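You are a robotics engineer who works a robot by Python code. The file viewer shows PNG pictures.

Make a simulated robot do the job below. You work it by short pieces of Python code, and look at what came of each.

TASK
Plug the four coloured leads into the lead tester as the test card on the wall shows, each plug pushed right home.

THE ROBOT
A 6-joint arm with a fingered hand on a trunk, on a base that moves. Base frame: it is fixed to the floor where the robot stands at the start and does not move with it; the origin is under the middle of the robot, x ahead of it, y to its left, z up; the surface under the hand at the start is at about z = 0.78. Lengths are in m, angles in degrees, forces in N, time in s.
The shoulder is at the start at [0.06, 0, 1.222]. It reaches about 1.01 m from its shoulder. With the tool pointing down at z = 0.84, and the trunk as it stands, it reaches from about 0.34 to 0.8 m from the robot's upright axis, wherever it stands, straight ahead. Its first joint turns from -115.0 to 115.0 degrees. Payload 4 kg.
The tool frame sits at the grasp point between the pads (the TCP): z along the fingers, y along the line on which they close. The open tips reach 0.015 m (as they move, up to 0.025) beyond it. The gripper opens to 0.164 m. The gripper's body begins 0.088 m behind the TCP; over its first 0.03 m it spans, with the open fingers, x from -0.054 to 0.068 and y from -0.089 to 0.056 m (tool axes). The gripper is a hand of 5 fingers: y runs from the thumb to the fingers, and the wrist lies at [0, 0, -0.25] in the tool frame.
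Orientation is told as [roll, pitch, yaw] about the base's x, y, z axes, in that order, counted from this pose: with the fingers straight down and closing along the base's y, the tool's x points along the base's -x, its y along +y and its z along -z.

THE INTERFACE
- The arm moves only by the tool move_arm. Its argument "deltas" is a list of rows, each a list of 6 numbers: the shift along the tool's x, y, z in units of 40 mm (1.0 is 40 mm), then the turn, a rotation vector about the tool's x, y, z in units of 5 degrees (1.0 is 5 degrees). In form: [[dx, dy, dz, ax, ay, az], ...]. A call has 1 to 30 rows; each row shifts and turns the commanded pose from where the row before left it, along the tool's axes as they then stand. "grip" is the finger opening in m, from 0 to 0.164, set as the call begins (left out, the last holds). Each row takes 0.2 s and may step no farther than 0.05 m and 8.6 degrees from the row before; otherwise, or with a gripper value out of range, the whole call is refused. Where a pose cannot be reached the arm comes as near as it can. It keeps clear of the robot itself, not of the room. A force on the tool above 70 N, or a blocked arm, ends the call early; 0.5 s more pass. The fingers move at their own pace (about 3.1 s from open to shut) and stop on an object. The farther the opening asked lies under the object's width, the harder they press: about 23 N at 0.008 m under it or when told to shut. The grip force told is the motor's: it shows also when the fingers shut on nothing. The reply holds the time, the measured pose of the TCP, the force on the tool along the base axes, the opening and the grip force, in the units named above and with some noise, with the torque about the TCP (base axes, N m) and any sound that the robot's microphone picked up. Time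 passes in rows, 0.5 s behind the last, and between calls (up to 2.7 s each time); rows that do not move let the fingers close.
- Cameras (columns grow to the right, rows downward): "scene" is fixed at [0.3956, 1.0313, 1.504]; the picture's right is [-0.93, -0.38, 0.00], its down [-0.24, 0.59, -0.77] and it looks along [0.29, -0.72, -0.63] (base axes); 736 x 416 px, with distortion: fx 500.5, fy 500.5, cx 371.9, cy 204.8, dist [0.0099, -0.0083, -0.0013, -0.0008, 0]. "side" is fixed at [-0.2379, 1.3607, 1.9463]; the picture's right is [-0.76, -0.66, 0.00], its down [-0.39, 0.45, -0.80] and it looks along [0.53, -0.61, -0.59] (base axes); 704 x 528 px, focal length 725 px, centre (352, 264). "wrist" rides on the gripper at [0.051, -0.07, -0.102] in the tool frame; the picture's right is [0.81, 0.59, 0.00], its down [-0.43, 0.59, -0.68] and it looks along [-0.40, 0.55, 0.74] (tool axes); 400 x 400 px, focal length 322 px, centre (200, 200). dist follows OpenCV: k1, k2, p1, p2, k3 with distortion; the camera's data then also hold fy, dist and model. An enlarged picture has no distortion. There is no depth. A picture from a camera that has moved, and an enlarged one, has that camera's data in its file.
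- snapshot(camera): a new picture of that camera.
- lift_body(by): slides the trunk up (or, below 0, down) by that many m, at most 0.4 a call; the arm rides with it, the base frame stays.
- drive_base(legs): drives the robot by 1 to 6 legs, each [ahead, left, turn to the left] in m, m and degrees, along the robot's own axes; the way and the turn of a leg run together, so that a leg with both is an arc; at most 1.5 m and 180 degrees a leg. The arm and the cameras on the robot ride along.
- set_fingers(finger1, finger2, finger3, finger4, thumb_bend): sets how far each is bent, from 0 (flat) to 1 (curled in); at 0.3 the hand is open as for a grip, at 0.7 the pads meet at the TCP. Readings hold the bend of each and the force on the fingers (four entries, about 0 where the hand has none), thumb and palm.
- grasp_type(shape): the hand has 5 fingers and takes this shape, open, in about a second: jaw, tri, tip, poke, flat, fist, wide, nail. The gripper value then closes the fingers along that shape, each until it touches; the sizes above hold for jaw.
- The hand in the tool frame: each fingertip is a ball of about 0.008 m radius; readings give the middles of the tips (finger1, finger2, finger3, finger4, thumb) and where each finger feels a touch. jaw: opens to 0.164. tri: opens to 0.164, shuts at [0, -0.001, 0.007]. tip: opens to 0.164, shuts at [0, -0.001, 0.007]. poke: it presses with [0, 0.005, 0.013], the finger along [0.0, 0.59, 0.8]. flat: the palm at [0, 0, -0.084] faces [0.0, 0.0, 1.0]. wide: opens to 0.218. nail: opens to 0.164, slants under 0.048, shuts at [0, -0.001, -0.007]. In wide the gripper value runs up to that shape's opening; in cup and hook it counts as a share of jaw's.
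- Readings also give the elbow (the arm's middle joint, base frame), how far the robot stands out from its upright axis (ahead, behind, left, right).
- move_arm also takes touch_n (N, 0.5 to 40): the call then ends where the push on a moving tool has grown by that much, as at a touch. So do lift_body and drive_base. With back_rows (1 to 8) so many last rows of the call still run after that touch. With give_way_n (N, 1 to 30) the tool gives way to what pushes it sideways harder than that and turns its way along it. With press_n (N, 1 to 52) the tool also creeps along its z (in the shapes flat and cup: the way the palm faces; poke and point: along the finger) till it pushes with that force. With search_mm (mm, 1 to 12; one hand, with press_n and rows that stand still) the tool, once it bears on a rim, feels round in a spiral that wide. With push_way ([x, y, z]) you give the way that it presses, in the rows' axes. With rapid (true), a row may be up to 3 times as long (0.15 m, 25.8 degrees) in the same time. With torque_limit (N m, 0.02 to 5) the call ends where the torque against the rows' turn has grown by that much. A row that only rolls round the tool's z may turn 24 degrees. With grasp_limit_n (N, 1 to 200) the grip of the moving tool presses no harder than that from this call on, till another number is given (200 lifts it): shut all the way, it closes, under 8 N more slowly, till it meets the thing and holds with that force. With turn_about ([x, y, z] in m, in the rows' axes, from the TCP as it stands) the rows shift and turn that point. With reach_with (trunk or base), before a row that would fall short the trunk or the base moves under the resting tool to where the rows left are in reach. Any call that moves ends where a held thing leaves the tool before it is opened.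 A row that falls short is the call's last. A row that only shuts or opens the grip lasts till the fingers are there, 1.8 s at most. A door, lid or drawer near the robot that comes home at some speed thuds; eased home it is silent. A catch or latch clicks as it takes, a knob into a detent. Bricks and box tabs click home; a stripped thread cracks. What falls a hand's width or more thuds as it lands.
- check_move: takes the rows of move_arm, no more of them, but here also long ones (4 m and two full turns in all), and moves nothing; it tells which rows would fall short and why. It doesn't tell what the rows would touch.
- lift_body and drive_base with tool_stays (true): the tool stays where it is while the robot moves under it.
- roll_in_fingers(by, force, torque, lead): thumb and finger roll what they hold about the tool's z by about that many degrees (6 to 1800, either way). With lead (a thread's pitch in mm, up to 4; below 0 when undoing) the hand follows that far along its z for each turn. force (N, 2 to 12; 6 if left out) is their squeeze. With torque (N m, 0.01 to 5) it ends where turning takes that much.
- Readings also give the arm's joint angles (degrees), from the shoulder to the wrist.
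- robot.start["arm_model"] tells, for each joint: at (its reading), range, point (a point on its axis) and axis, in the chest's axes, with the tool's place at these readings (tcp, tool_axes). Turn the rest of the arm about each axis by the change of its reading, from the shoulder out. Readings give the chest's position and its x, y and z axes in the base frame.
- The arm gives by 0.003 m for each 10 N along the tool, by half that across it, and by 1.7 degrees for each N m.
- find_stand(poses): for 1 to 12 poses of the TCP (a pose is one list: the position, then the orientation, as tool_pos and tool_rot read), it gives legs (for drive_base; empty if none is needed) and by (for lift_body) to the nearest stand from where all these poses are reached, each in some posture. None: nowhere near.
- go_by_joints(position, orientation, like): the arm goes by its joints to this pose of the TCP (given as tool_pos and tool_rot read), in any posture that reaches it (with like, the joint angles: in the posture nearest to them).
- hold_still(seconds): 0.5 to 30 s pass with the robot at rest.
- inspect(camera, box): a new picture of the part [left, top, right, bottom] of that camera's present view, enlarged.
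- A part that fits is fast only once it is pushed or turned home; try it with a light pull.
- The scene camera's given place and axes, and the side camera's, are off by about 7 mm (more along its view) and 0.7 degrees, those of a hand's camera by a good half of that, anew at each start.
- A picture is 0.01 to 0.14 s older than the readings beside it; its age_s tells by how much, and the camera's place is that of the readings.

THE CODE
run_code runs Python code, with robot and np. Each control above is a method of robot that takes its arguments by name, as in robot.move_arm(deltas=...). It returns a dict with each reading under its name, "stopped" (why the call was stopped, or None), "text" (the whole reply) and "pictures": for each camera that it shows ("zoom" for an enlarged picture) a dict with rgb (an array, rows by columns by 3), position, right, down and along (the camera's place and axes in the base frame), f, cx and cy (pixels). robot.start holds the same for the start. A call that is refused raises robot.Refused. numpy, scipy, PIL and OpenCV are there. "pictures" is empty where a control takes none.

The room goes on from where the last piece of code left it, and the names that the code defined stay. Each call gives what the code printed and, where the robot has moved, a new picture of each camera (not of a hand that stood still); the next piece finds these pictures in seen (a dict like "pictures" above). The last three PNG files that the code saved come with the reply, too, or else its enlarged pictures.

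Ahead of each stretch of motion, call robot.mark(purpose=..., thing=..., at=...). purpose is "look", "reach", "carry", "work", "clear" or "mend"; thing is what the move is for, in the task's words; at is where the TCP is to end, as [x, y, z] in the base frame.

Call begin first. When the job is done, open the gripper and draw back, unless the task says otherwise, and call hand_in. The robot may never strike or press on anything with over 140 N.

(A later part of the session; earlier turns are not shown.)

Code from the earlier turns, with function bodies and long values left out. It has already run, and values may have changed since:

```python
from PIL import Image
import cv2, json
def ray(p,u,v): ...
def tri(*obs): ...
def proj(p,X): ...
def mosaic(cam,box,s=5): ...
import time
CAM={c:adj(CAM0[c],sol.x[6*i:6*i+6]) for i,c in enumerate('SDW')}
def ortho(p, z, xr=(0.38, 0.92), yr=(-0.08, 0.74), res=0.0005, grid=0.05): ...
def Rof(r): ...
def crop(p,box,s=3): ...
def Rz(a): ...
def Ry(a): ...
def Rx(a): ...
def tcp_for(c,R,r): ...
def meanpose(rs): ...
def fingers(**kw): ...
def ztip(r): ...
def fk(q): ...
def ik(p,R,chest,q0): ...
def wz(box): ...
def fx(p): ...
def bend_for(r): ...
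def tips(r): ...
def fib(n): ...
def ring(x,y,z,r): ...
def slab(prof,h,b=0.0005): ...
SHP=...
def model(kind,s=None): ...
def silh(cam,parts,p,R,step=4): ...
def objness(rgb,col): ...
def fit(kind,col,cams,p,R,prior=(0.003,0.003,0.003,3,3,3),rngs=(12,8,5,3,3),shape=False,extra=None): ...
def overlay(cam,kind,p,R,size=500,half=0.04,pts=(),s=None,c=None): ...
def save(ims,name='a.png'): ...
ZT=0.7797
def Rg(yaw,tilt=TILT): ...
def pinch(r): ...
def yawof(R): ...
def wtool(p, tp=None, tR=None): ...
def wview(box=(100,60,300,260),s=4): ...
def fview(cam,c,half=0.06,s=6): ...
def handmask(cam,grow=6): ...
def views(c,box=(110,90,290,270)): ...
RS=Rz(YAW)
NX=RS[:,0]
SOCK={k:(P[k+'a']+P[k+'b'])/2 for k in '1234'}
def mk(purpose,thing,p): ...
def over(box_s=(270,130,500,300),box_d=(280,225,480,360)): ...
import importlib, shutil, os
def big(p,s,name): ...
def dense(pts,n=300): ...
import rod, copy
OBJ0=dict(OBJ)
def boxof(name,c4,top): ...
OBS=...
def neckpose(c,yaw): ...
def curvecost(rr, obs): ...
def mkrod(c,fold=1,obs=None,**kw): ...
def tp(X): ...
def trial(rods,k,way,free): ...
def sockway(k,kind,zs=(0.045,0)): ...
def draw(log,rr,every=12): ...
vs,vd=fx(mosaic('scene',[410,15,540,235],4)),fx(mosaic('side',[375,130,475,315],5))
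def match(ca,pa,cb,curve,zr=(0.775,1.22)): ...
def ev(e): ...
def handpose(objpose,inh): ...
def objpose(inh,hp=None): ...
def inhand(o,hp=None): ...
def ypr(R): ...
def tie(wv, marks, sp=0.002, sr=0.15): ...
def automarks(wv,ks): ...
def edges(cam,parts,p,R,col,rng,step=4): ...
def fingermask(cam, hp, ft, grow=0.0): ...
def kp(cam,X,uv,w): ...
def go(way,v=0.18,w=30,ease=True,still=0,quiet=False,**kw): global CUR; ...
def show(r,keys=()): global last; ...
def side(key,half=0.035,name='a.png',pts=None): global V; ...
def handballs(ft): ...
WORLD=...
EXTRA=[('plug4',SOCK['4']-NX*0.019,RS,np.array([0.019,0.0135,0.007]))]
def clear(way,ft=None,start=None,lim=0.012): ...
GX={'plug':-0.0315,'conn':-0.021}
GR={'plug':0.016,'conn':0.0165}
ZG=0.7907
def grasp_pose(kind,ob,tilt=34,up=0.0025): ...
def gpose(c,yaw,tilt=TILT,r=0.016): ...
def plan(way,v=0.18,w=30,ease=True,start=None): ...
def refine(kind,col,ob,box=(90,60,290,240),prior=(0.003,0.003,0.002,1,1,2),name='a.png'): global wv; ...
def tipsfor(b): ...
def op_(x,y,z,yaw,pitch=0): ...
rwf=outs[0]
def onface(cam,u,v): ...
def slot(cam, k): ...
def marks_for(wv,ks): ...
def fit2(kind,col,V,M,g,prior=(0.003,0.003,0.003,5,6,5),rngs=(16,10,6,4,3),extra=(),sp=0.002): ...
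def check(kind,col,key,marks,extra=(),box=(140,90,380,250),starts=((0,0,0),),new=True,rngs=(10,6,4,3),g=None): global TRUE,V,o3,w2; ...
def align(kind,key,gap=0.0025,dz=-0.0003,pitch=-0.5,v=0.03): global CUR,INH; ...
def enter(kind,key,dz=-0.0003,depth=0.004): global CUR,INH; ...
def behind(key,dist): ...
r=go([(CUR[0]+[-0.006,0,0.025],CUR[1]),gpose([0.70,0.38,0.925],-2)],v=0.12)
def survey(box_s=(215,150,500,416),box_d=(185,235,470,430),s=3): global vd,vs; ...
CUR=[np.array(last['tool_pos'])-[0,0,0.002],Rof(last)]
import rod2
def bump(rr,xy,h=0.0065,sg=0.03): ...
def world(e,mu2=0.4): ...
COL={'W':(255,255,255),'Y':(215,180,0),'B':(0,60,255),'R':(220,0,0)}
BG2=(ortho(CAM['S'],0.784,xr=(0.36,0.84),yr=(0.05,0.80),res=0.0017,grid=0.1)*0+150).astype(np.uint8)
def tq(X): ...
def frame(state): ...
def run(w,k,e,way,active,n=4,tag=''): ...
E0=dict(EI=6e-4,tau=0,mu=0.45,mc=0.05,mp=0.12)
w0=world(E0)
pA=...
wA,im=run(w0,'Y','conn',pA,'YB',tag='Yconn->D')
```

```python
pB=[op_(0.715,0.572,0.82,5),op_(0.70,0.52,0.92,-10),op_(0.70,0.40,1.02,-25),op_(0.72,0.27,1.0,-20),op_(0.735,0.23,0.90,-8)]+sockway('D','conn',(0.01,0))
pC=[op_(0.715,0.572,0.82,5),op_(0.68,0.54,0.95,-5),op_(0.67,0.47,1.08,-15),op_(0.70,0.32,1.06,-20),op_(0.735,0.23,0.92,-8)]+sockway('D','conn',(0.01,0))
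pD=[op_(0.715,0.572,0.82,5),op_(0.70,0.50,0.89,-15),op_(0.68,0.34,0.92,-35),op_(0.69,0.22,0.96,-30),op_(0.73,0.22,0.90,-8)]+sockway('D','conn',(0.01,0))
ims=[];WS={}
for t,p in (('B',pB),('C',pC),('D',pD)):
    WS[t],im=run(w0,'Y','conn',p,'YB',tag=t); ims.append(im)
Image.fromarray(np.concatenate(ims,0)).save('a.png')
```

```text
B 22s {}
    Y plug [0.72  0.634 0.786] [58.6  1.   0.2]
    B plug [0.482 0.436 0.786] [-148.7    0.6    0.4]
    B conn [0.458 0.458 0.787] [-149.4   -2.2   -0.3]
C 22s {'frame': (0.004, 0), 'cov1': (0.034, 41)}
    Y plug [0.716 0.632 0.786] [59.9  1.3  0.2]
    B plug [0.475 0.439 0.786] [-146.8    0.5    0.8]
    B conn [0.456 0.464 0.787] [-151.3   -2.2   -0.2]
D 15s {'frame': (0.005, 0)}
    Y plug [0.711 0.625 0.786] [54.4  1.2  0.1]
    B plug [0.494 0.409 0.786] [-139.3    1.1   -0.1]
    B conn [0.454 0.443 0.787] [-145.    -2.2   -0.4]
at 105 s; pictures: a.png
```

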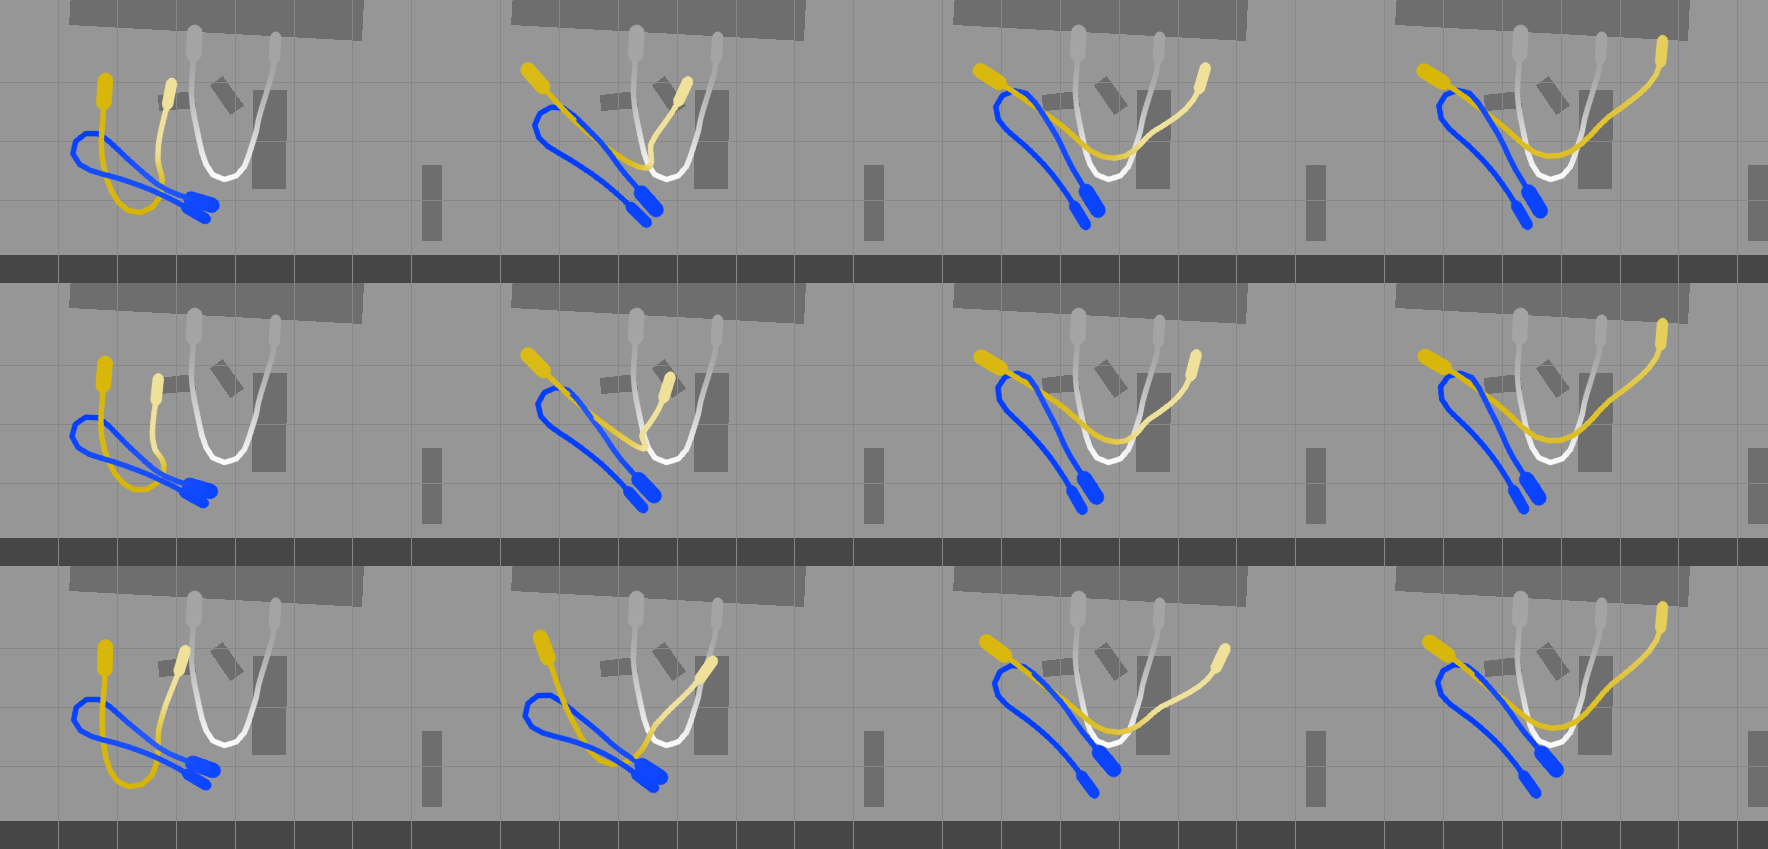

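```python
wD=WS['D']; e=wD.r['Y'].end('plug')
pY=[(e[0]+[0,0,0.03],e[1]),op_(0.725,0.60,0.87,35),op_(0.745,0.545,0.865,5)]+sockway('3','plug',(0.01,0))
w1,im1=run(wD,'Y','plug',pY,'YB',tag='Yplug->3')
e=w1.r['B'].end('plug'); y0=yawof(e[1]); print(e[0],y0)
lowp=[(e[0]+[0,0,0.03],e[1]),op_(0.53,0.42,0.90,y0+35),op_(0.62,0.46,0.95,y0+85),op_(0.72,0.56,0.92,-10)]+sockway('2','plug',(0.02,0))
w2a,im2=run(w1,'B','plug',lowp,'YB',tag='Bplug low')
hip=[(e[0]+[0,0,0.03],e[1]),op_(0.53,0.42,0.95,y0+20),op_(0.62,0.45,1.10,y0+50),op_(0.66,0.46,1.25,y0+80),op_(0.62,0.50,1.27,-45),op_(0.56,0.55,1.20,-20),op_(0.64,0.60,1.02,-5),op_(0.73,0.59,0.90,-3)]+sockway('2','plug',(0.02,0))
w2b,im3=run(w1,'B','plug',hip,'YB',n=8,tag='Bplug high')
h=im3.shape[1]//2
Image.fromarray(np.concatenate([im1,im2,im3[:,:h],im3[:,h:]],0)).save('a.png')
```

```text
Yplug->3 9s {'frame': (0.074, 25), 'cov1': (0.025, 2)}
    B plug [0.489 0.407 0.785] [-155.6   10.5    1.8]
    B conn [0.451 0.448 0.787] [-157.9   -2.2    3.9]
[0.4895 0.4066 0.7852] -155.6369210612709
Bplug low 26s {'frame': (0.004, 0), 'cov1': (0.022, 3)}
    B conn [0.467 0.461 0.787] [-159.6   -0.3    1.8]
Bplug high 35s {'frame': (0.019, 0), 'cov1': (0.06, 16)}
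    B conn [0.502 0.449 0.787] [-112.8   -2.     0.2]
at 105 s; pictures: a.png
```

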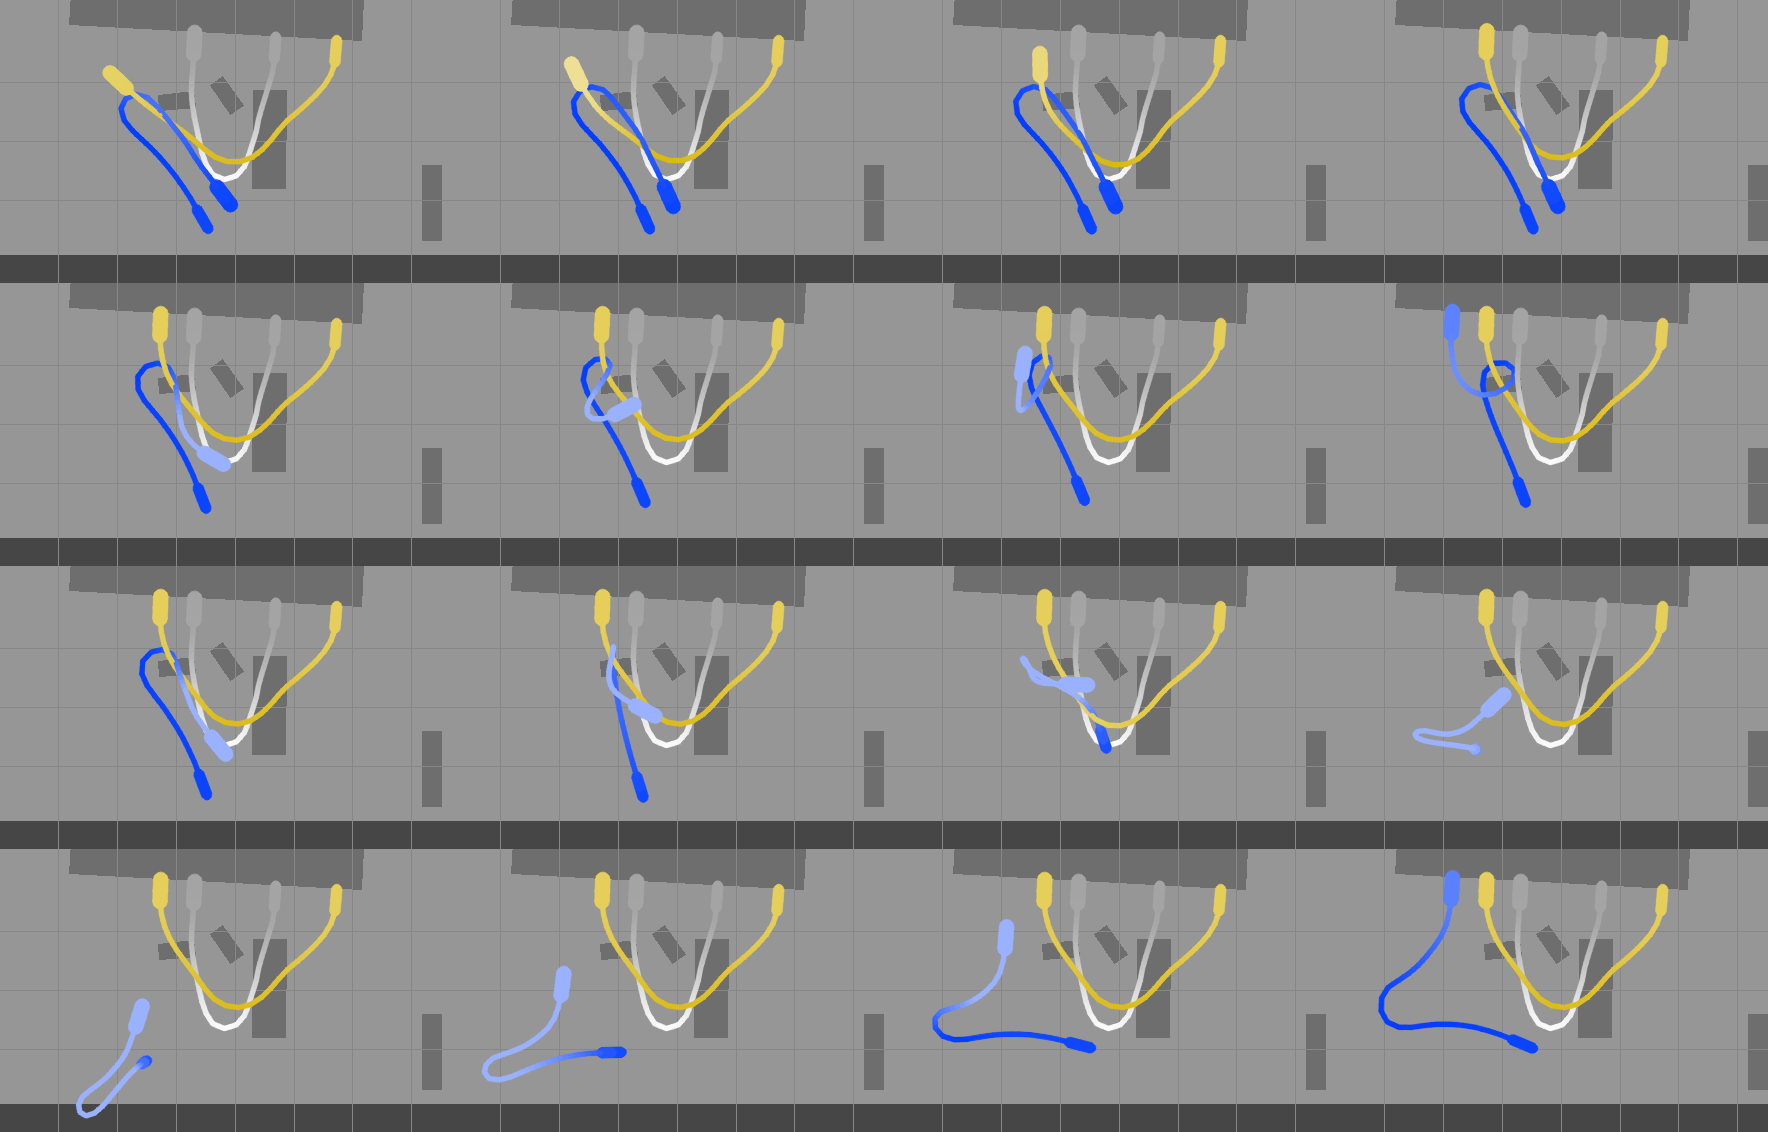

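```python
import inspect as _i
print(GX,GR,ZG)
print([ (o[0],np.round(o[1],3),np.round(o[3],3)) for o in OBS])
survey(s=4)
```

```text
{'plug': -0.0315, 'conn': -0.021} {'plug': 0.016, 'conn': 0.0165} 0.7907
[('tester', array([0.84 , 0.431, 0.714]), array([0.055, 0.248, 0.1  ])), ('frame', array([0.603, 0.342, 0.749]), array([0.083, 0.028, 0.05 ])), ('cov1', array([0.668, 0.499, 0.751]), array([0.013, 0.03 , 0.05 ])), ('cov2', array([0.677, 0.415, 0.751]), array([0.03 , 0.013, 0.05 ])), ('fuses', array([0.495, 0.05 , 0.745]), array([0.063, 0.032, 0.05 ]))]
at 105 s; pictures: a.png, b.png
```

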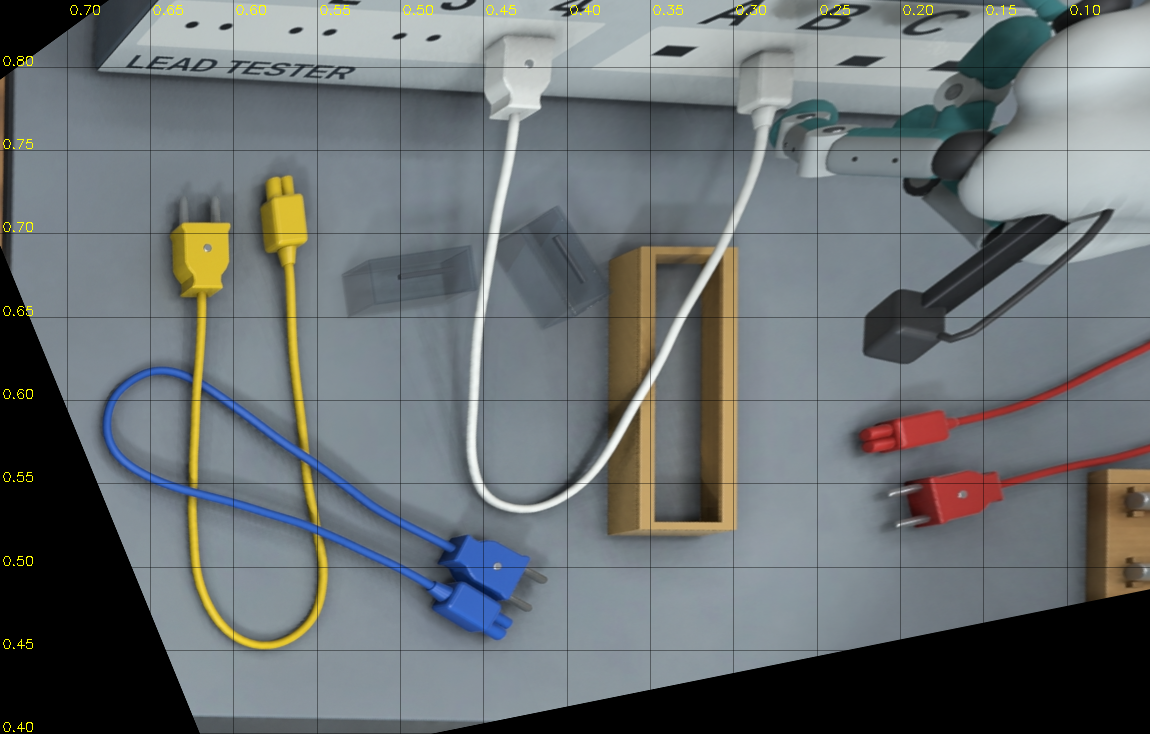

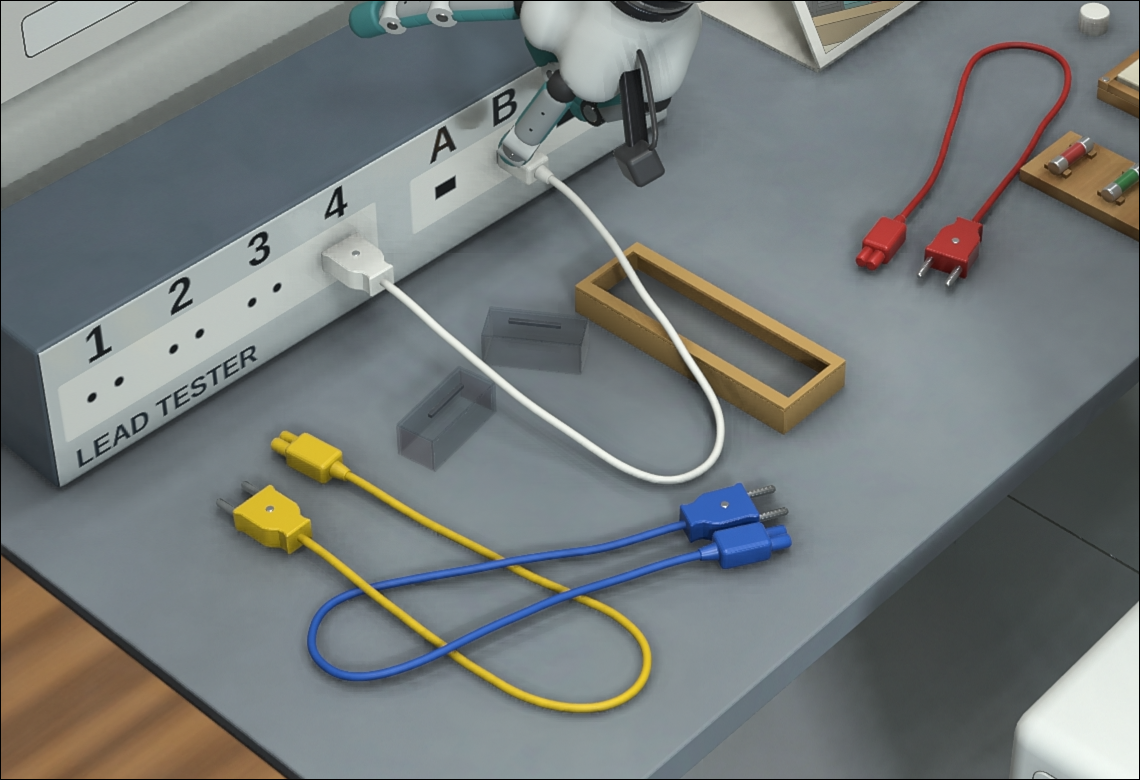

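```python
print([(n,np.round(c,3),np.round(h,3)) for n,c,Rb,h in WORLD])
ob=OBJ0['Yc']
for tilt in (34,36,38):
  g=grasp_pose('conn',ob,tilt=tilt,up=0.002)
  print('tilt',tilt,np.round(g[0],4))
  for b in (0,0.15,0.25,0.35,0.45,0.55):
    ft=tipsfor([0.612,b,b,0.612,1.0])
    print(b,np.round([g[0]+g[1]@np.array(t) for t in ft[1:3]],3).tolist(),end=' ')
    clear([g],ft,start=(g[0]+[0,0,0.04],g[1]),lim=0.015)
```

```text
[('tester', array([0.84 , 0.431, 0.784]), array([0.055, 0.248, 0.1  ])), ('frame', array([0.603, 0.342, 0.749]), array([0.083, 0.028, 0.05 ])), ('cov1', array([0.668, 0.499, 0.751]), array([0.013, 0.03 , 0.05 ])), ('cov2', array([0.677, 0.415, 0.751]), array([0.03 , 0.013, 0.05 ])), ('fuses', array([0.495, 0.05 , 0.745]), array([0.063, 0.032, 0.05 ])), ('wall', array([1.015, 0.3  , 1.   ]), array([0.1, 1. , 1. ])), ('sign', array([ 0.789, -0.1  ,  0.918]), array([0.01 , 0.182, 0.15 ])), ('board', array([ 0.5  , -0.115,  0.76 ]), array([0.07 , 0.1  , 0.055]))]
tilt 34 [0.6995 0.5704 0.7994]
0 [[0.764, 0.647, 0.862], [0.779, 0.51, 0.862]] clearance mm {'tester/f3': 1.1, 'cov1/f4': -5.9, 'table/f1': 0.3, 'table/f4': 0.4}
0.15 [[0.762, 0.64, 0.848], [0.776, 0.517, 0.848]] clearance mm {'tester/f3': 5.1, 'cov1/f4': -5.9, 'table/f1': 0.3, 'table/f4': 0.4}
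0.25 [[0.759, 0.633, 0.839], [0.771, 0.522, 0.839]] clearance mm {'tester/f3': 9.7, 'cov1/f4': -5.9, 'table/f1': 0.3, 'table/f4': 0.4}
0.35 [[0.751, 0.623, 0.83], [0.762, 0.53, 0.83]] clearance mm {'cov1/f4': -5.9, 'table/f1': 0.3, 'table/f4': 0.4}
0.45 [[0.739, 0.61, 0.821], [0.747, 0.541, 0.821]] clearance mm {'cov1/f4': -5.9, 'table/f1': 0.3, 'table/f4': 0.4}
0.55 [[0.727, 0.596, 0.811], [0.732, 0.551, 0.811]] clearance mm {'cov1/f4': -5.9, 'table/f1': 0.3, 'table/f4': 0.4}
tilt 36 [0.6992 0.5704 0.7994]
0 [[0.761, 0.647, 0.864], [0.777, 0.51, 0.864]] clearance mm {'tester/f3': 3.6, 'cov1/f4': -6.4, 'table/f1': 0.3, 'table/f4': 0.3}
0.15 [[0.76, 0.639, 0.85], [0.774, 0.517, 0.85]] clearance mm {'tester/f3': 7.1, 'cov1/f4': -6.4, 'table/f1': 0.3, 'table/f4': 0.3}
0.25 [[0.757, 0.633, 0.841], [0.77, 0.522, 0.841]] clearance mm {'tester/f3': 11.4, 'cov1/f4': -6.4, 'table/f1': 0.3, 'table/f4': 0.3}
0.35 [[0.75, 0.623, 0.832], [0.76, 0.53, 0.832]] clearance mm {'cov1/f4': -6.4, 'table/f1': 0.3, 'table/f4': 0.3}
0.45 [[0.738, 0.61, 0.822], [0.746, 0.541, 0.822]] clearance mm {'cov1/f4': -6.4, 'table/f1': 0.3, 'table/f4': 0.3}
0.55 [[0.726, 0.596, 0.812], [0.731, 0.551, 0.812]] clearance mm {'cov1/f4': -6.4, 'table/f1': 0.3, 'table/f4': 0.3}
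tilt 38 [0.6989 0.5703 0.7994]
0 [[0.759, 0.647, 0.867], [0.774, 0.509, 0.867]] clearance mm {'tester/f3': 6.1, 'cov1/f4': -6.8, 'table/f1': 0.2, 'table/f4': 0.2}
0.15 [[0.758, 0.639, 0.853], [0.772, 0.516, 0.853]] clearance mm {'tester/f3': 9.2, 'cov1/f4': -6.8, 'table/f1': 0.2, 'table/f4': 0.2}
0.25 [[0.755, 0.633, 0.844], [0.768, 0.522, 0.844]] clearance mm {'tester/f3': 13.2, 'cov1/f4': -6.8, 'table/f1': 0.2, 'table/f4': 0.2}
0.35 [[0.748, 0.623, 0.834], [0.759, 0.53, 0.834]] clearance mm {'cov1/f4': -6.8, 'table/f1': 0.2, 'table/f4': 0.2}
0.45 [[0.737, 0.61, 0.824], [0.745, 0.54, 0.824]] clearance mm {'cov1/f4': -6.8, 'table/f1': 0.2, 'table/f4': 0.2}
0.55 [[0.725, 0.596, 0.813], [0.73, 0.551, 0.813]] clearance mm {'cov1/f4': -6.8, 'table/f1': 0.2, 'table/f4': 0.2}
at 105 s; pictures: none, as the robot has not moved
```

```python
print([ (n,np.round(c,4),ypr(Rb),h) for n,c,Rb,h in WORLD[1:4]])
c=np.array([0.668,0.505,0.79])
Va=[fview('scene',c,0.05),fview('side',c,0.05)]
def boxdraw(v,c,Rb,h,col=(255,0,0),img=None,z0=ZT):
    img=v['rgb'].copy() if img is None else img
    C=np.array([[sx,sy,sz] for sx in(-1,1) for sy in(-1,1) for sz in(-1,1)])*h@Rb.T+c; C[:,2]=np.maximum(C[:,2],z0)
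    uv=np.array([proj(v,X) for X in C])
    for i in range(8):
        for j in range(i):
            if bin(i^j).count('1')==1: cv2.line(img,tuple(np.round(uv[i]*16).astype(int)),tuple(np.round(uv[j]*16).astype(int)),col,1,cv2.LINE_AA,4)
    return img
ims=[boxdraw(v,*WORLD[2][1:]) for v in Va]
print([i.shape for i in ims])
Image.fromarray(ims[0]).save('a.png');Image.fromarray(ims[1]).save('b.png')
```

```text
[('frame', array([0.6031, 0.3417, 0.7488]), array([179.5,   0. ,   0. ]), array([0.083 , 0.0284, 0.05  ])), ('cov1', array([0.6679, 0.4993, 0.7512]), array([-174.1,    0. ,    0. ]), array([0.0132, 0.0303, 0.05  ])), ('cov2', array([0.6774, 0.4148, 0.7512]), array([-145.3,    0. ,    0. ]), array([0.0304, 0.0132, 0.05  ]))]
[(414, 732, 3), (528, 702, 3)]
at 105 s; pictures: a.png, b.png
```

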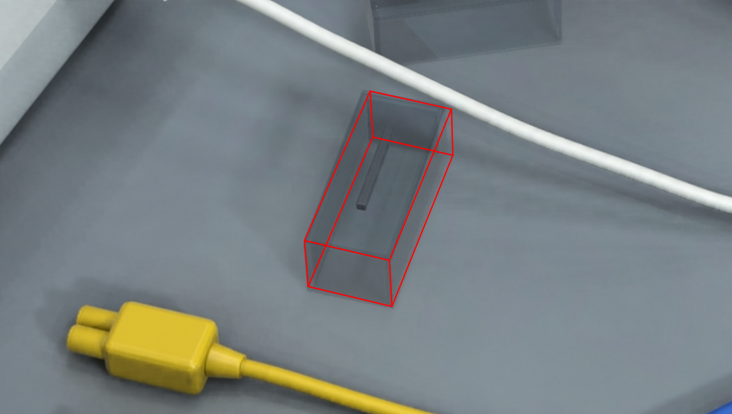

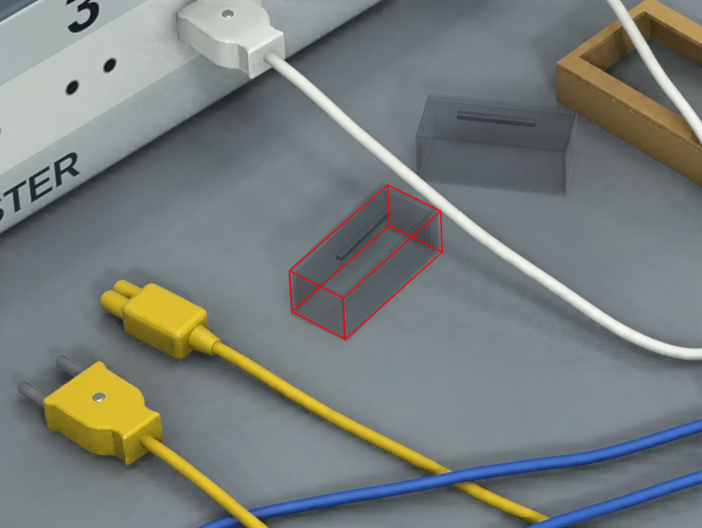

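```python
B=handballs(last['fingertips']); X=B[:,:3]@CUR[1].T+CUR[0]
c=CUR[0]+CUR[1]@[0,0,-0.04]
Va=[fview('scene',c,0.09),fview('side',c,0.09)]
ims=[]
for v in Va:
    im=v['rgb'].copy()
    for x,b in zip(X,B):
        if b[4] in(0,3):
            u=proj(v,x); r=b[3]*v['f']/((x-v['position'])@v['along'])
            cv2.circle(im,(int(u[0]),int(u[1])),int(r),(255,0,0) if b[4]==0 else (255,255,0),1,cv2.LINE_AA)
    ims.append(im)
Image.fromarray(ims[0]).save('a.png');Image.fromarray(ims[1]).save('b.png')
Image.fromarray(wview((0,0,400,400),2)['rgb']).save('c.png')
print(last['fingertips'])
```

```text
cam-based tool pos [0.6975 0.3761 0.9358] reading [0.6985, 0.378, 0.935] CUR [0.6985 0.378  0.933 ]
[[0.0244, -0.0089, 0.0062], [0.0693, 0.0952, -0.0112], [-0.0694, 0.095, -0.011], [-0.025, -0.0083, 0.0068], [0.0, 0.0284, -0.0421]]
at 105 s; pictures: a.png, b.png, c.png
```

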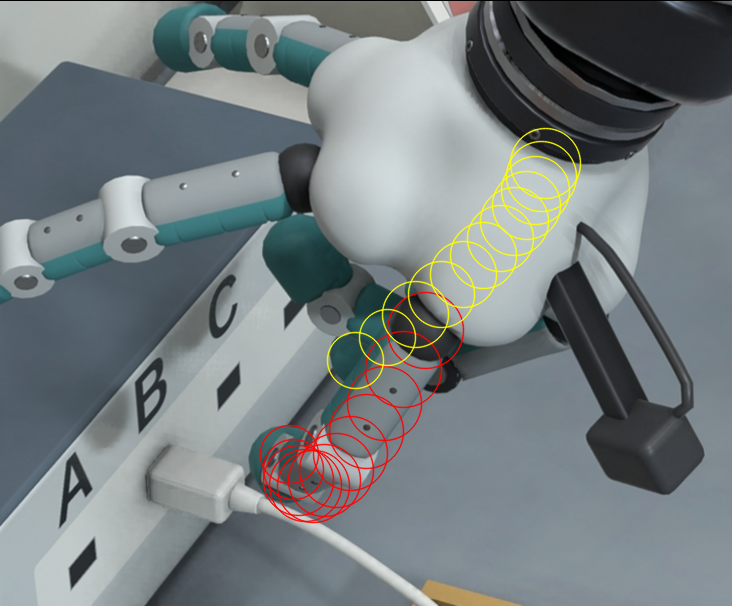

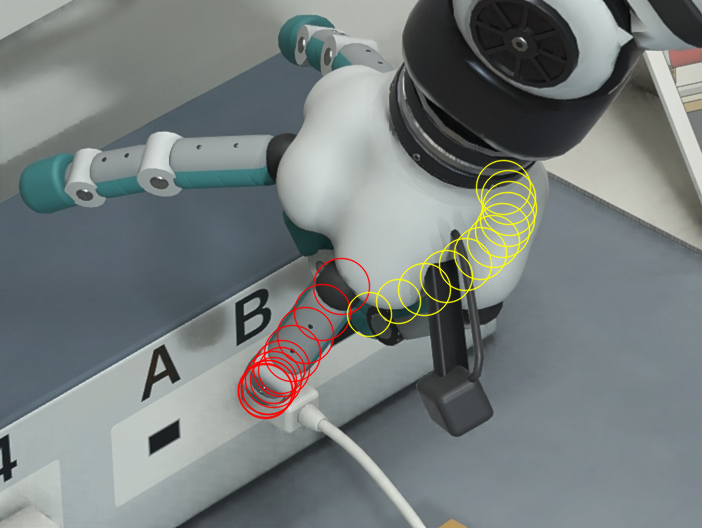

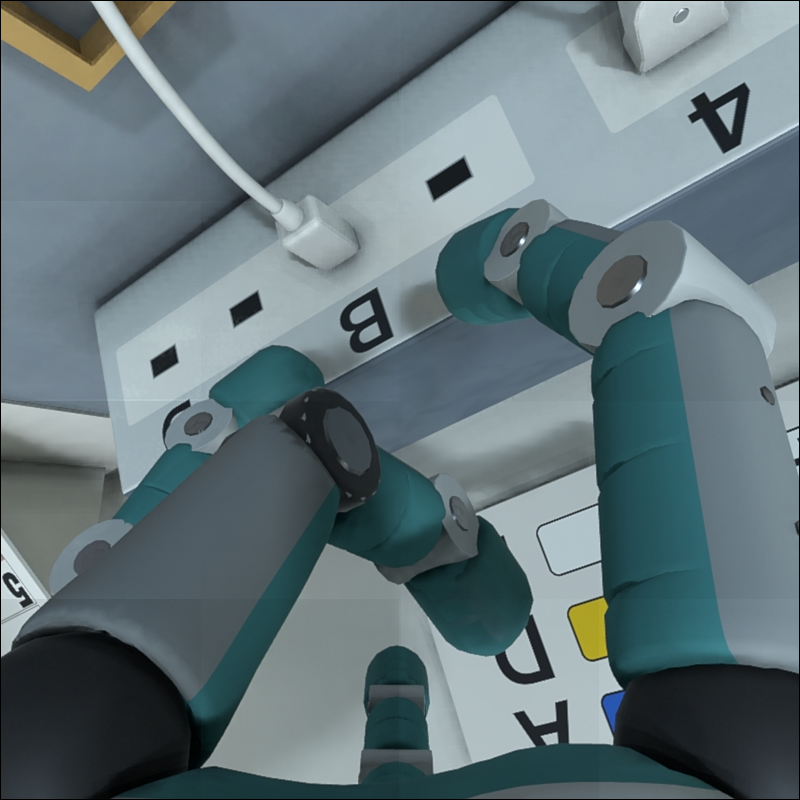

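```python
wv=wview((0,0,400,400),2)
for k in ('position','right','down','along','f','cx','cy'): print(k,wv[k])
print(tri((Va[0],133,245),(Va[1],160,181)),tri((Va[0],27,281),(Va[1],86,193)))
def intool(X): return CUR[1].T@(X-np.array([0.6975,0.3761,0.9358]))
for o in (tri((Va[0],133,245),(Va[1],160,181)),tri((Va[0],27,281),(Va[1],86,193))):
    x=intool(o[0]); a=np.radians(54); print(np.round([x[0]*np.cos(a)+x[1]*np.sin(a),-x[0]*np.sin(a)+x[1]*np.cos(a),x[2]],4))
for nm,ang,uv,sg in (('f1 DIP',-18,(516,238),-1),('f1 PIP',-18,(621,281),-1),('f4 DIP',198,(198,422),1),('f4 PIP',198,(92,558),1)):
    o,d=ray(wv,*uv); o=intool(o); d=CUR[1].T@d; a=np.radians(ang); e=np.array([np.cos(a),np.sin(a),0]); n=np.array([-np.sin(a),np.cos(a),0])
    for w_ in(0.007,0.009,0.011):
        t=(sg*w_-o@n)/(d@n); x=o+t*d; print(nm,w_,np.round([x@e,x[2]],4))
```

```text
cam-based tool pos [0.6975 0.3761 0.9358] reading [0.6985, 0.378, 0.935] CUR [0.6985 0.378  0.933 ]
position [0.5832 0.4355 0.9841]
right [0.5245 0.7983 0.2959]
down [ 0.1462 -0.4268  0.8924]
along [ 0.8387 -0.4249 -0.3406]
f 643.4
cx 400.0
cy 400.0
(array([0.7268, 0.4321, 1.0126]), [0.0003, 0.0003]) (array([0.755 , 0.4438, 1.0002]), [0.0002, 0.0002])
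[ 0.0845 -0.0086 -0.0518]
[ 0.1061 -0.0087 -0.0268]
f1 DIP 0.007 [ 0.0447 -0.0054]
f1 DIP 0.009 [ 0.046  -0.0096]
f1 DIP 0.011 [ 0.0473 -0.0137]
f1 PIP 0.007 [ 0.0574 -0.0348]
f1 PIP 0.009 [ 0.0582 -0.0377]
f1 PIP 0.011 [ 0.0589 -0.0405]
f4 DIP 0.007 [ 0.042  -0.0022]
f4 DIP 0.009 [ 0.0403 -0.0047]
f4 DIP 0.011 [ 0.0385 -0.0071]
f4 PIP 0.007 [ 0.0559 -0.0339]
f4 PIP 0.009 [ 0.0538 -0.0356]
f4 PIP 0.011 [ 0.0517 -0.0373]
at 105 s; pictures: 437_zoom.png, 438_zoom.png, 439_zoom.png
```

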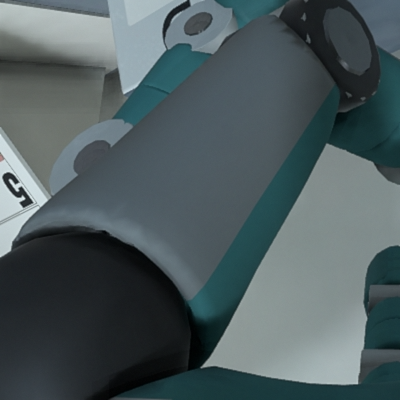

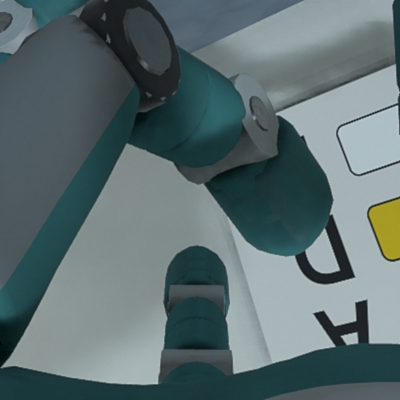

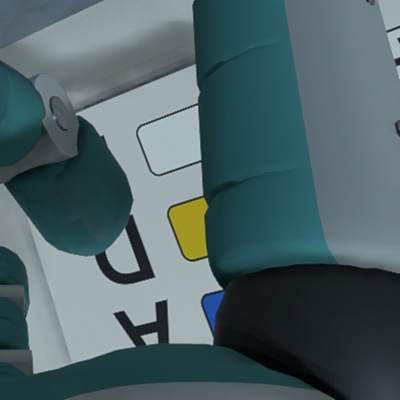

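```python
handballs_old=handballs
def handballs(ft):
    out=[]
    for i,(tip,ang) in enumerate(zip(np.array(ft),(-18,54,126,198,270))):
        e=np.array([np.cos(np.radians(ang)),np.sin(np.radians(ang)),0]); t2=np.array([tip@e,tip[2]]); b=np.array([0.046,-0.088])
        ph=np.radians(np.interp(t2[0],[-0.028,-0.021,0.008,0.026,0.06,0.09,0.1176],[-150,-125,-52,-52,-40,-10,36]))
        D=t2-0.0205*np.array([np.sin(ph),np.cos(ph)]); d=D-b; L=min(np.linalg.norm(d),0.0854); u=d/np.linalg.norm(d)
        a=(0.053**2-0.0325**2+L*L)/(2*L); Pp=b+u*a+np.array([u[1],-u[0]])*np.sqrt(max(0.053**2-a*a,0))
        for A_,B_,r0,r1,n in((b,Pp,0.0115,0.0105,7),(Pp,D,0.0105,0.009,7),(D,t2,0.009,0.008,5)):
            for t in np.linspace(0,1,n):
                q=A_+(B_-A_)*t; out.append(np.r_[e*q[0]+[0,0,q[1]],r0+(r1-r0)*t,i])
    for a in np.radians(np.arange(0,360,30)): out.append([0.04*np.cos(a),0.04*np.sin(a),-0.103,0.017,5])
    out.append([0.055,-0.075,-0.11,0.019,6])
    return np.array(out)
B=handballs(last['fingertips']); print(np.round(B[[6,13,18]],4), np.round(B[[25,32,37]],4))
def gp2(kind,ob,tilt,gx,dy=0,up=0.002):
    p,R=ob; y=yawof(R) if abs(yawof(R))>3.2 else np.degrees(np.arctan2(R[1,0],R[0,0]))
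    y=np.degrees(np.arctan2(R[1,0],R[0,0]))
    c=p+R@[gx,0,0]; c[2]=max(ZG,c[2]+up); Rr=Rg(y+dy,tilt); return (tcp_for(c,Rr,GR[kind]),Rr)
for tilt,gx,dy,b4 in ((34,-0.021,0,0.618),(34,-0.021,0,0.635),(34,-0.018,0,0.635),(32,-0.018,0,0.635),(32,-0.018,4,0.635),(34,-0.018,5,0.635),(34,-0.021,8,0.635),(33,-0.017,3,0.635)):
    g=gp2('conn',ob,tilt,gx,dy); print(tilt,gx,dy,b4,end=' ')
    clear([g],tipsfor([0.618,0.3,0.3,b4,1]),start=(g[0]+[0,0,0.04],g[1]))
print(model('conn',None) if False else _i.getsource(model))
```

```text
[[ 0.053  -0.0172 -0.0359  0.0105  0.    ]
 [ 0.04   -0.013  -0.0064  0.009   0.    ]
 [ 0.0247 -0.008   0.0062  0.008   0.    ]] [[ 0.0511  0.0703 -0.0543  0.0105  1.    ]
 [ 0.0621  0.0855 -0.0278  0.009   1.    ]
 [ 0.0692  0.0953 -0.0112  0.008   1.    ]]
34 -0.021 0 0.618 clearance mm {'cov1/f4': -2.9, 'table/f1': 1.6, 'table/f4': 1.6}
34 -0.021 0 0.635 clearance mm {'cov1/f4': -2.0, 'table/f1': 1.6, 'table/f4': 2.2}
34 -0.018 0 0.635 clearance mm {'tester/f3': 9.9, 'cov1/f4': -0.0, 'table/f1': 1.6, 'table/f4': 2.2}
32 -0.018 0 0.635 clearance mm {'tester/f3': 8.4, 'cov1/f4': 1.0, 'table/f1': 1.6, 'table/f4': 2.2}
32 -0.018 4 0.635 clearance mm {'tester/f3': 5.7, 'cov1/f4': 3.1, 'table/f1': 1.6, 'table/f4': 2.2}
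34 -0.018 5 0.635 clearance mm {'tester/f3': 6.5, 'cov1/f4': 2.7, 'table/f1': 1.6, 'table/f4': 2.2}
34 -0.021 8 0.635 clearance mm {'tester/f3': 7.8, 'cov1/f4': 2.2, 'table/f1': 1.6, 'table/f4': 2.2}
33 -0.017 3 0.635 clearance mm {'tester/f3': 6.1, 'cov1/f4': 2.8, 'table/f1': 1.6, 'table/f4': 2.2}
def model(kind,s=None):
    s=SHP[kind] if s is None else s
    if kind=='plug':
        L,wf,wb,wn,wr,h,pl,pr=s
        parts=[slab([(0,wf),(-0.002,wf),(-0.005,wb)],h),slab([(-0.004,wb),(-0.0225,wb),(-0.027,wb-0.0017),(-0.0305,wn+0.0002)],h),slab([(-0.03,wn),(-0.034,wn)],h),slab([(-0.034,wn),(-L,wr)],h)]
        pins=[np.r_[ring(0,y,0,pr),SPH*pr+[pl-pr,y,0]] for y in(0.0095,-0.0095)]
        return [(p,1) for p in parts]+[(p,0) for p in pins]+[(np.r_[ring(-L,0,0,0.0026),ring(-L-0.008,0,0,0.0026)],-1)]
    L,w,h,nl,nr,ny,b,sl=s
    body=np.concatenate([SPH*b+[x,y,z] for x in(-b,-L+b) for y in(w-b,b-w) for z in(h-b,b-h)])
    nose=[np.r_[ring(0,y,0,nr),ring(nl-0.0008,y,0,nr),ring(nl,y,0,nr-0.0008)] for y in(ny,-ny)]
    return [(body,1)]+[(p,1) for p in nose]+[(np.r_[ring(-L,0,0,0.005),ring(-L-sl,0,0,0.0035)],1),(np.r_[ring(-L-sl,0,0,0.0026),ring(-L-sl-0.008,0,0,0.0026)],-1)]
at 105 s; pictures: none, as the robot has not moved
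```

```python
ob=OBJ0['Yc']; G=gp2('conn',ob,33,-0.018,4)
hov=(G[0]+[0,0,0.036],G[1])
way=[(np.array([0.694,0.46,0.915]),Rg(3,33)),(np.array([0.698,0.545,0.875]),Rg(9,33)),hov]
ft=tipsfor([0.618,0,0.36,0.635,1])
clear(way+[G],ft)
print(robot.check_move(deltas=plan(way+[G]))['text'])
```

```text
clearance mm {'cov1/f4': 2.6, 'table/f1': 1.6, 'table/f4': 2.2}
every row is in reach
fingertips at the last pose, as now bent (base frame): [[0.696, 0.596, 0.795], [0.763, 0.652, 0.866], [0.788, 0.517, 0.865], [0.705, 0.546, 0.794], [0.704, 0.571, 0.855]]
at 105 s; pictures: scene, wrist, side
```

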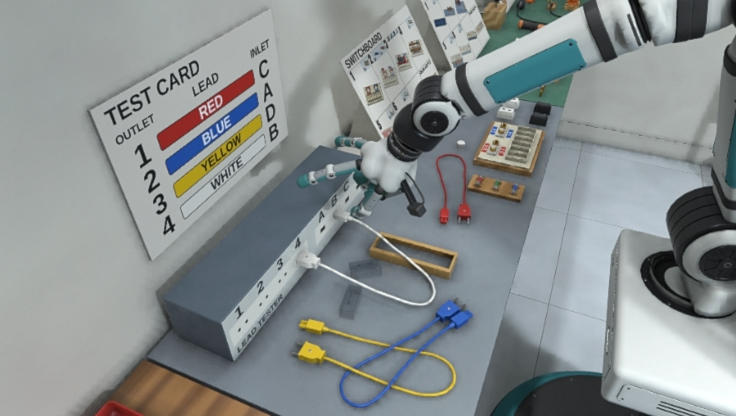

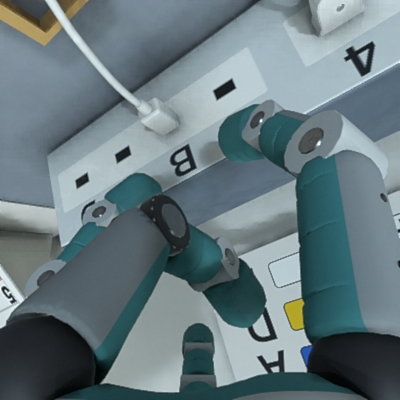

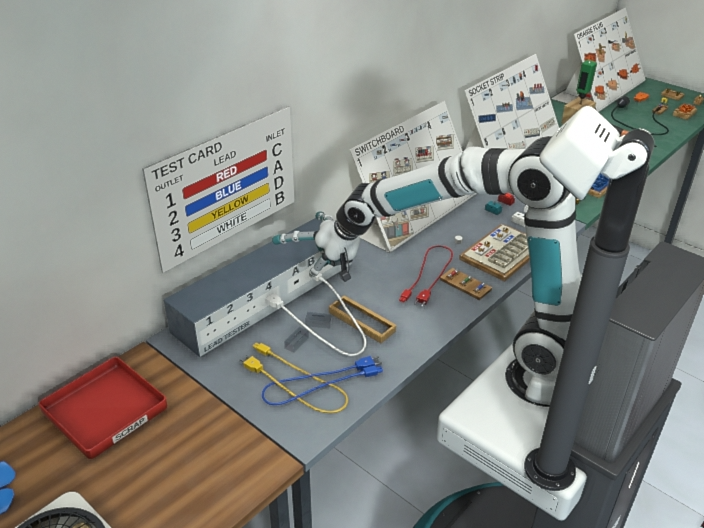

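```python
mk('reach','yellow lead connector',G[0])
fingers(finger3=0.36,finger4=0.632)
go(way)
o=refine('conn','Y',ob)
```

```text
time 106.4 | tool_pos [0.6987, 0.3779, 0.935] | contact_force [-0.6, 1.2, -0.2] | opening 0.0498 | gripper_force 0.0 | bend [0.61, 0.02, 0.31, 0.63, 1.0] | finger forces [0.0, 0.0, 0.0, 0.1, 0.0, 0.0] | fingertips [[0.0244, -0.0089, 0.0062], [0.0693, 0.0952, -0.0112], [-0.0518, 0.0718, 0.0059], [-0.0209, -0.0077, 0.0068], [0.0, 0.0281, -0.041]] | stopped None | *mean force [-0.05, 0.04, -0.2]
time 108.7 | tool_pos [0.7028, 0.5716, 0.8403] | contact_force [-0.2, -0.3, -0.3] | finger forces [0.1, 0.0, 0.0, 0.0, 0.1, 0.1] | joint angles [-27.0, 21.2, 0.0, 113.5, -33.6, 15.6, 46.8] | stopped None
rows 9 err mm [0.2 0.8 5. ] deg [ 0.41 -0.03 -0.17] pinch tips [0.0244, -0.0089, 0.0062] [-0.0209, -0.0077, 0.0068]
cam-based tool pos [0.7024 0.5714 0.8401] reading [0.7028, 0.5716, 0.8403] CUR [0.7027 0.5711 0.8373]
conn Y p [0.7214 0.5711 0.7853] ypr [6.49 0.52 0.13] n [136] med 0.24
offset mm [ 1.3 -1.6 -0.7] [0.  0.8 0.1]
at 109 s; pictures: scene, wrist, side, a.png
```

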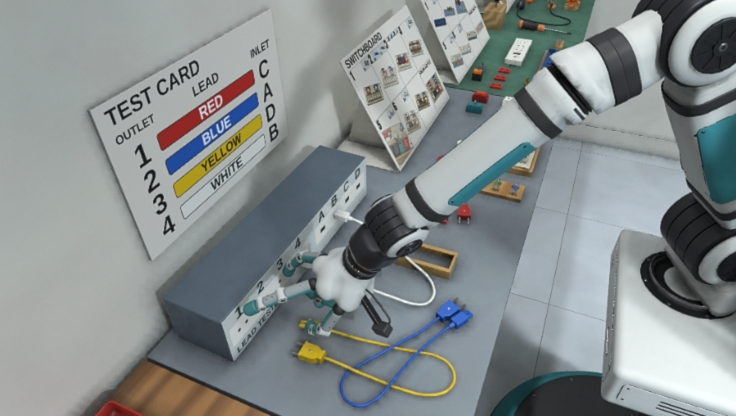

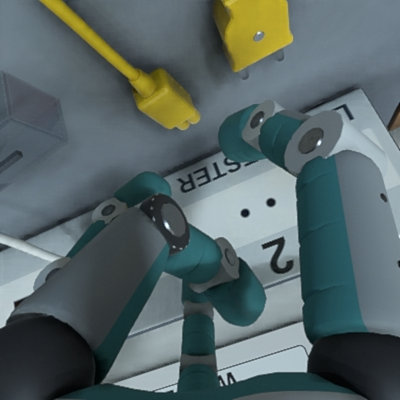

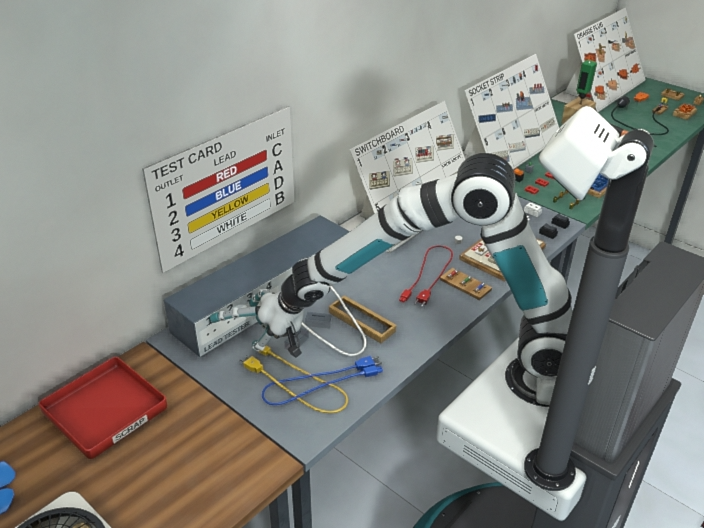

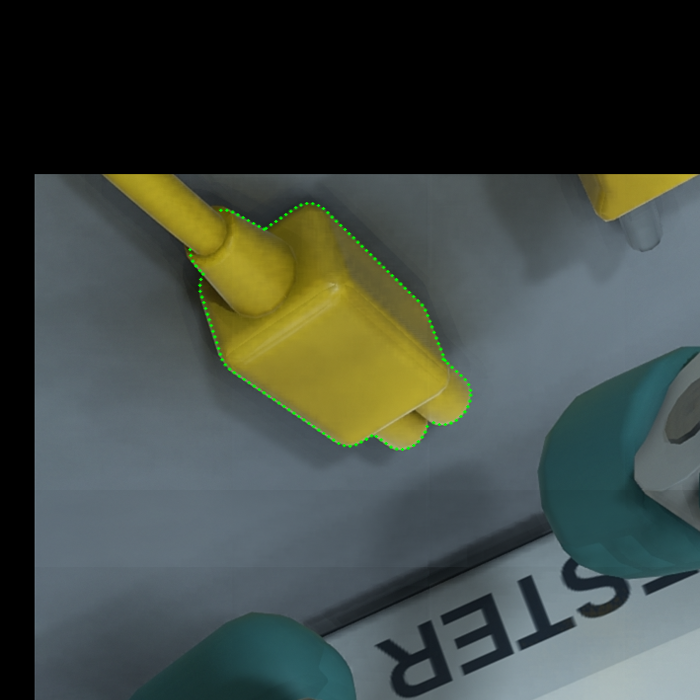

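```python
CUR[0]-=(o[0]-ob[0])
def endboxes(name,kind,ob):
    p,R=ob
    if kind=='plug': return [(name,p+R@[-0.0135,0,0],R,np.array([0.0135,SHP['plug'][2],0.007])),(name+'n',p+R@[-0.0325,0,0],R,np.array([0.0055,SHP['plug'][4],0.007])),(name+'pins',p+R@[0.0095,0,0],R,np.array([0.0095,0.0115,0.002]))]
    return [(name,p+R@[-SHP['conn'][0]/2,0,0],R,np.array([SHP['conn'][0]/2,SHP['conn'][1],SHP['conn'][2]])),(name+'nose',p+R@[0.006,0,0],R,np.array([0.006,0.008,0.004])),(name+'sr',p+R@[-SHP['conn'][0]-0.006,0,0],R,np.array([0.006,0.004,0.004]))]
print(SHP)
EX0=list(EXTRA); EXTRA=EX0+endboxes('Yp','plug',OBJ0['Yp'])+endboxes('Yc','conn',ob)[:1]
for tilt,gx,dy,b1,b4 in ((33,-0.018,4,0.618,0.632),(33,-0.018,4,0.635,0.632),(33,-0.018,10,0.618,0.632),(33,-0.018,10,0.635,0.632),(33,-0.020,12,0.618,0.632),(33,-0.020,12,0.632,0.632),(33,-0.020,15,0.618,0.632),(33,-0.020,18,0.618,0.632)):
    g=gp2('conn',ob,tilt,gx,dy); print(tilt,gx,dy,b1,b4,end=' ')
    clear([g],tipsfor([b1,0,0.31,b4,1]),start=(g[0]+[0,0,0.04],g[1]))
```

```text
{'plug': array([0.038 , 0.0141, 0.0129, 0.0079, 0.0088, 0.0071, 0.019 , 0.0019]), 'conn': array([0.0295, 0.0092, 0.0074, 0.0121, 0.0038, 0.0036, 0.0027, 0.009 ])}
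33 -0.018 4 0.618 0.632 clearance mm {'tester/f3': 8.0, 'Yp/f1': -5.0, 'Yc/f4': 3.7, 'Ypn/f1': -0.1, 'Yc/f1': 6.2, 'cov1/f4': 2.5, 'table/f1': 1.6, 'table/f4': 2.1, 'Yppins/f1': 8.5}
33 -0.018 4 0.635 0.632 clearance mm {'tester/f3': 8.0, 'Yc/f1': 2.9, 'Yc/f4': 3.7, 'Yp/f1': -2.6, 'cov1/f4': 2.5, 'Ypn/f1': 2.6, 'table/f1': 2.2, 'table/f4': 2.1, 'Yppins/f1': 9.9}
33 -0.018 10 0.618 0.632 clearance mm {'tester/f3': 4.8, 'Yp/f1': -3.6, 'Yc/f1': 5.7, 'Yc/f4': 3.6, 'Ypn/f1': 0.5, 'table/f1': 1.6, 'table/f4': 2.1, 'cov1/f4': 6.2, 'Yppins/f1': 11.1}
33 -0.018 10 0.635 0.632 clearance mm {'tester/f3': 4.8, 'Yc/f1': 2.6, 'Yc/f4': 3.6, 'Yp/f1': -0.8, 'Ypn/f1': 3.5, 'table/f1': 2.2, 'table/f4': 2.1, 'cov1/f4': 6.2}
33 -0.02 12 0.618 0.632 clearance mm {'tester/f3': 5.8, 'Yc/f1': 5.4, 'Yc/f4': 3.5, 'Yp/f1': -2.8, 'Ypn/f1': 0.9, 'table/f1': 1.6, 'table/f4': 2.1, 'cov1/f4': 6.0}
33 -0.02 12 0.632 0.632 clearance mm {'tester/f3': 5.8, 'Yc/f1': 2.9, 'Yc/f4': 3.5, 'Yp/f1': -0.5, 'Ypn/f1': 3.4, 'table/f1': 2.1, 'table/f4': 2.1, 'cov1/f4': 6.0}
33 -0.02 15 0.618 0.632 clearance mm {'tester/f3': 4.7, 'Yc/f1': 5.0, 'Yc/f4': 3.3, 'Yp/f1': -1.4, 'Ypn/f1': 2.2, 'table/f1': 1.6, 'table/f4': 2.1, 'cov1/f4': 7.9}
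33 -0.02 18 0.618 0.632 clearance mm {'tester/f3': 3.7, 'Yc/f1': 4.6, 'Yc/f4': 3.1, 'Yp/f1': 0.3, 'Ypn/f1': 3.5, 'table/f1': 1.6, 'table/f4': 2.1, 'cov1/f4': 9.9}
at 109 s; pictures: none, as the robot has not moved
```

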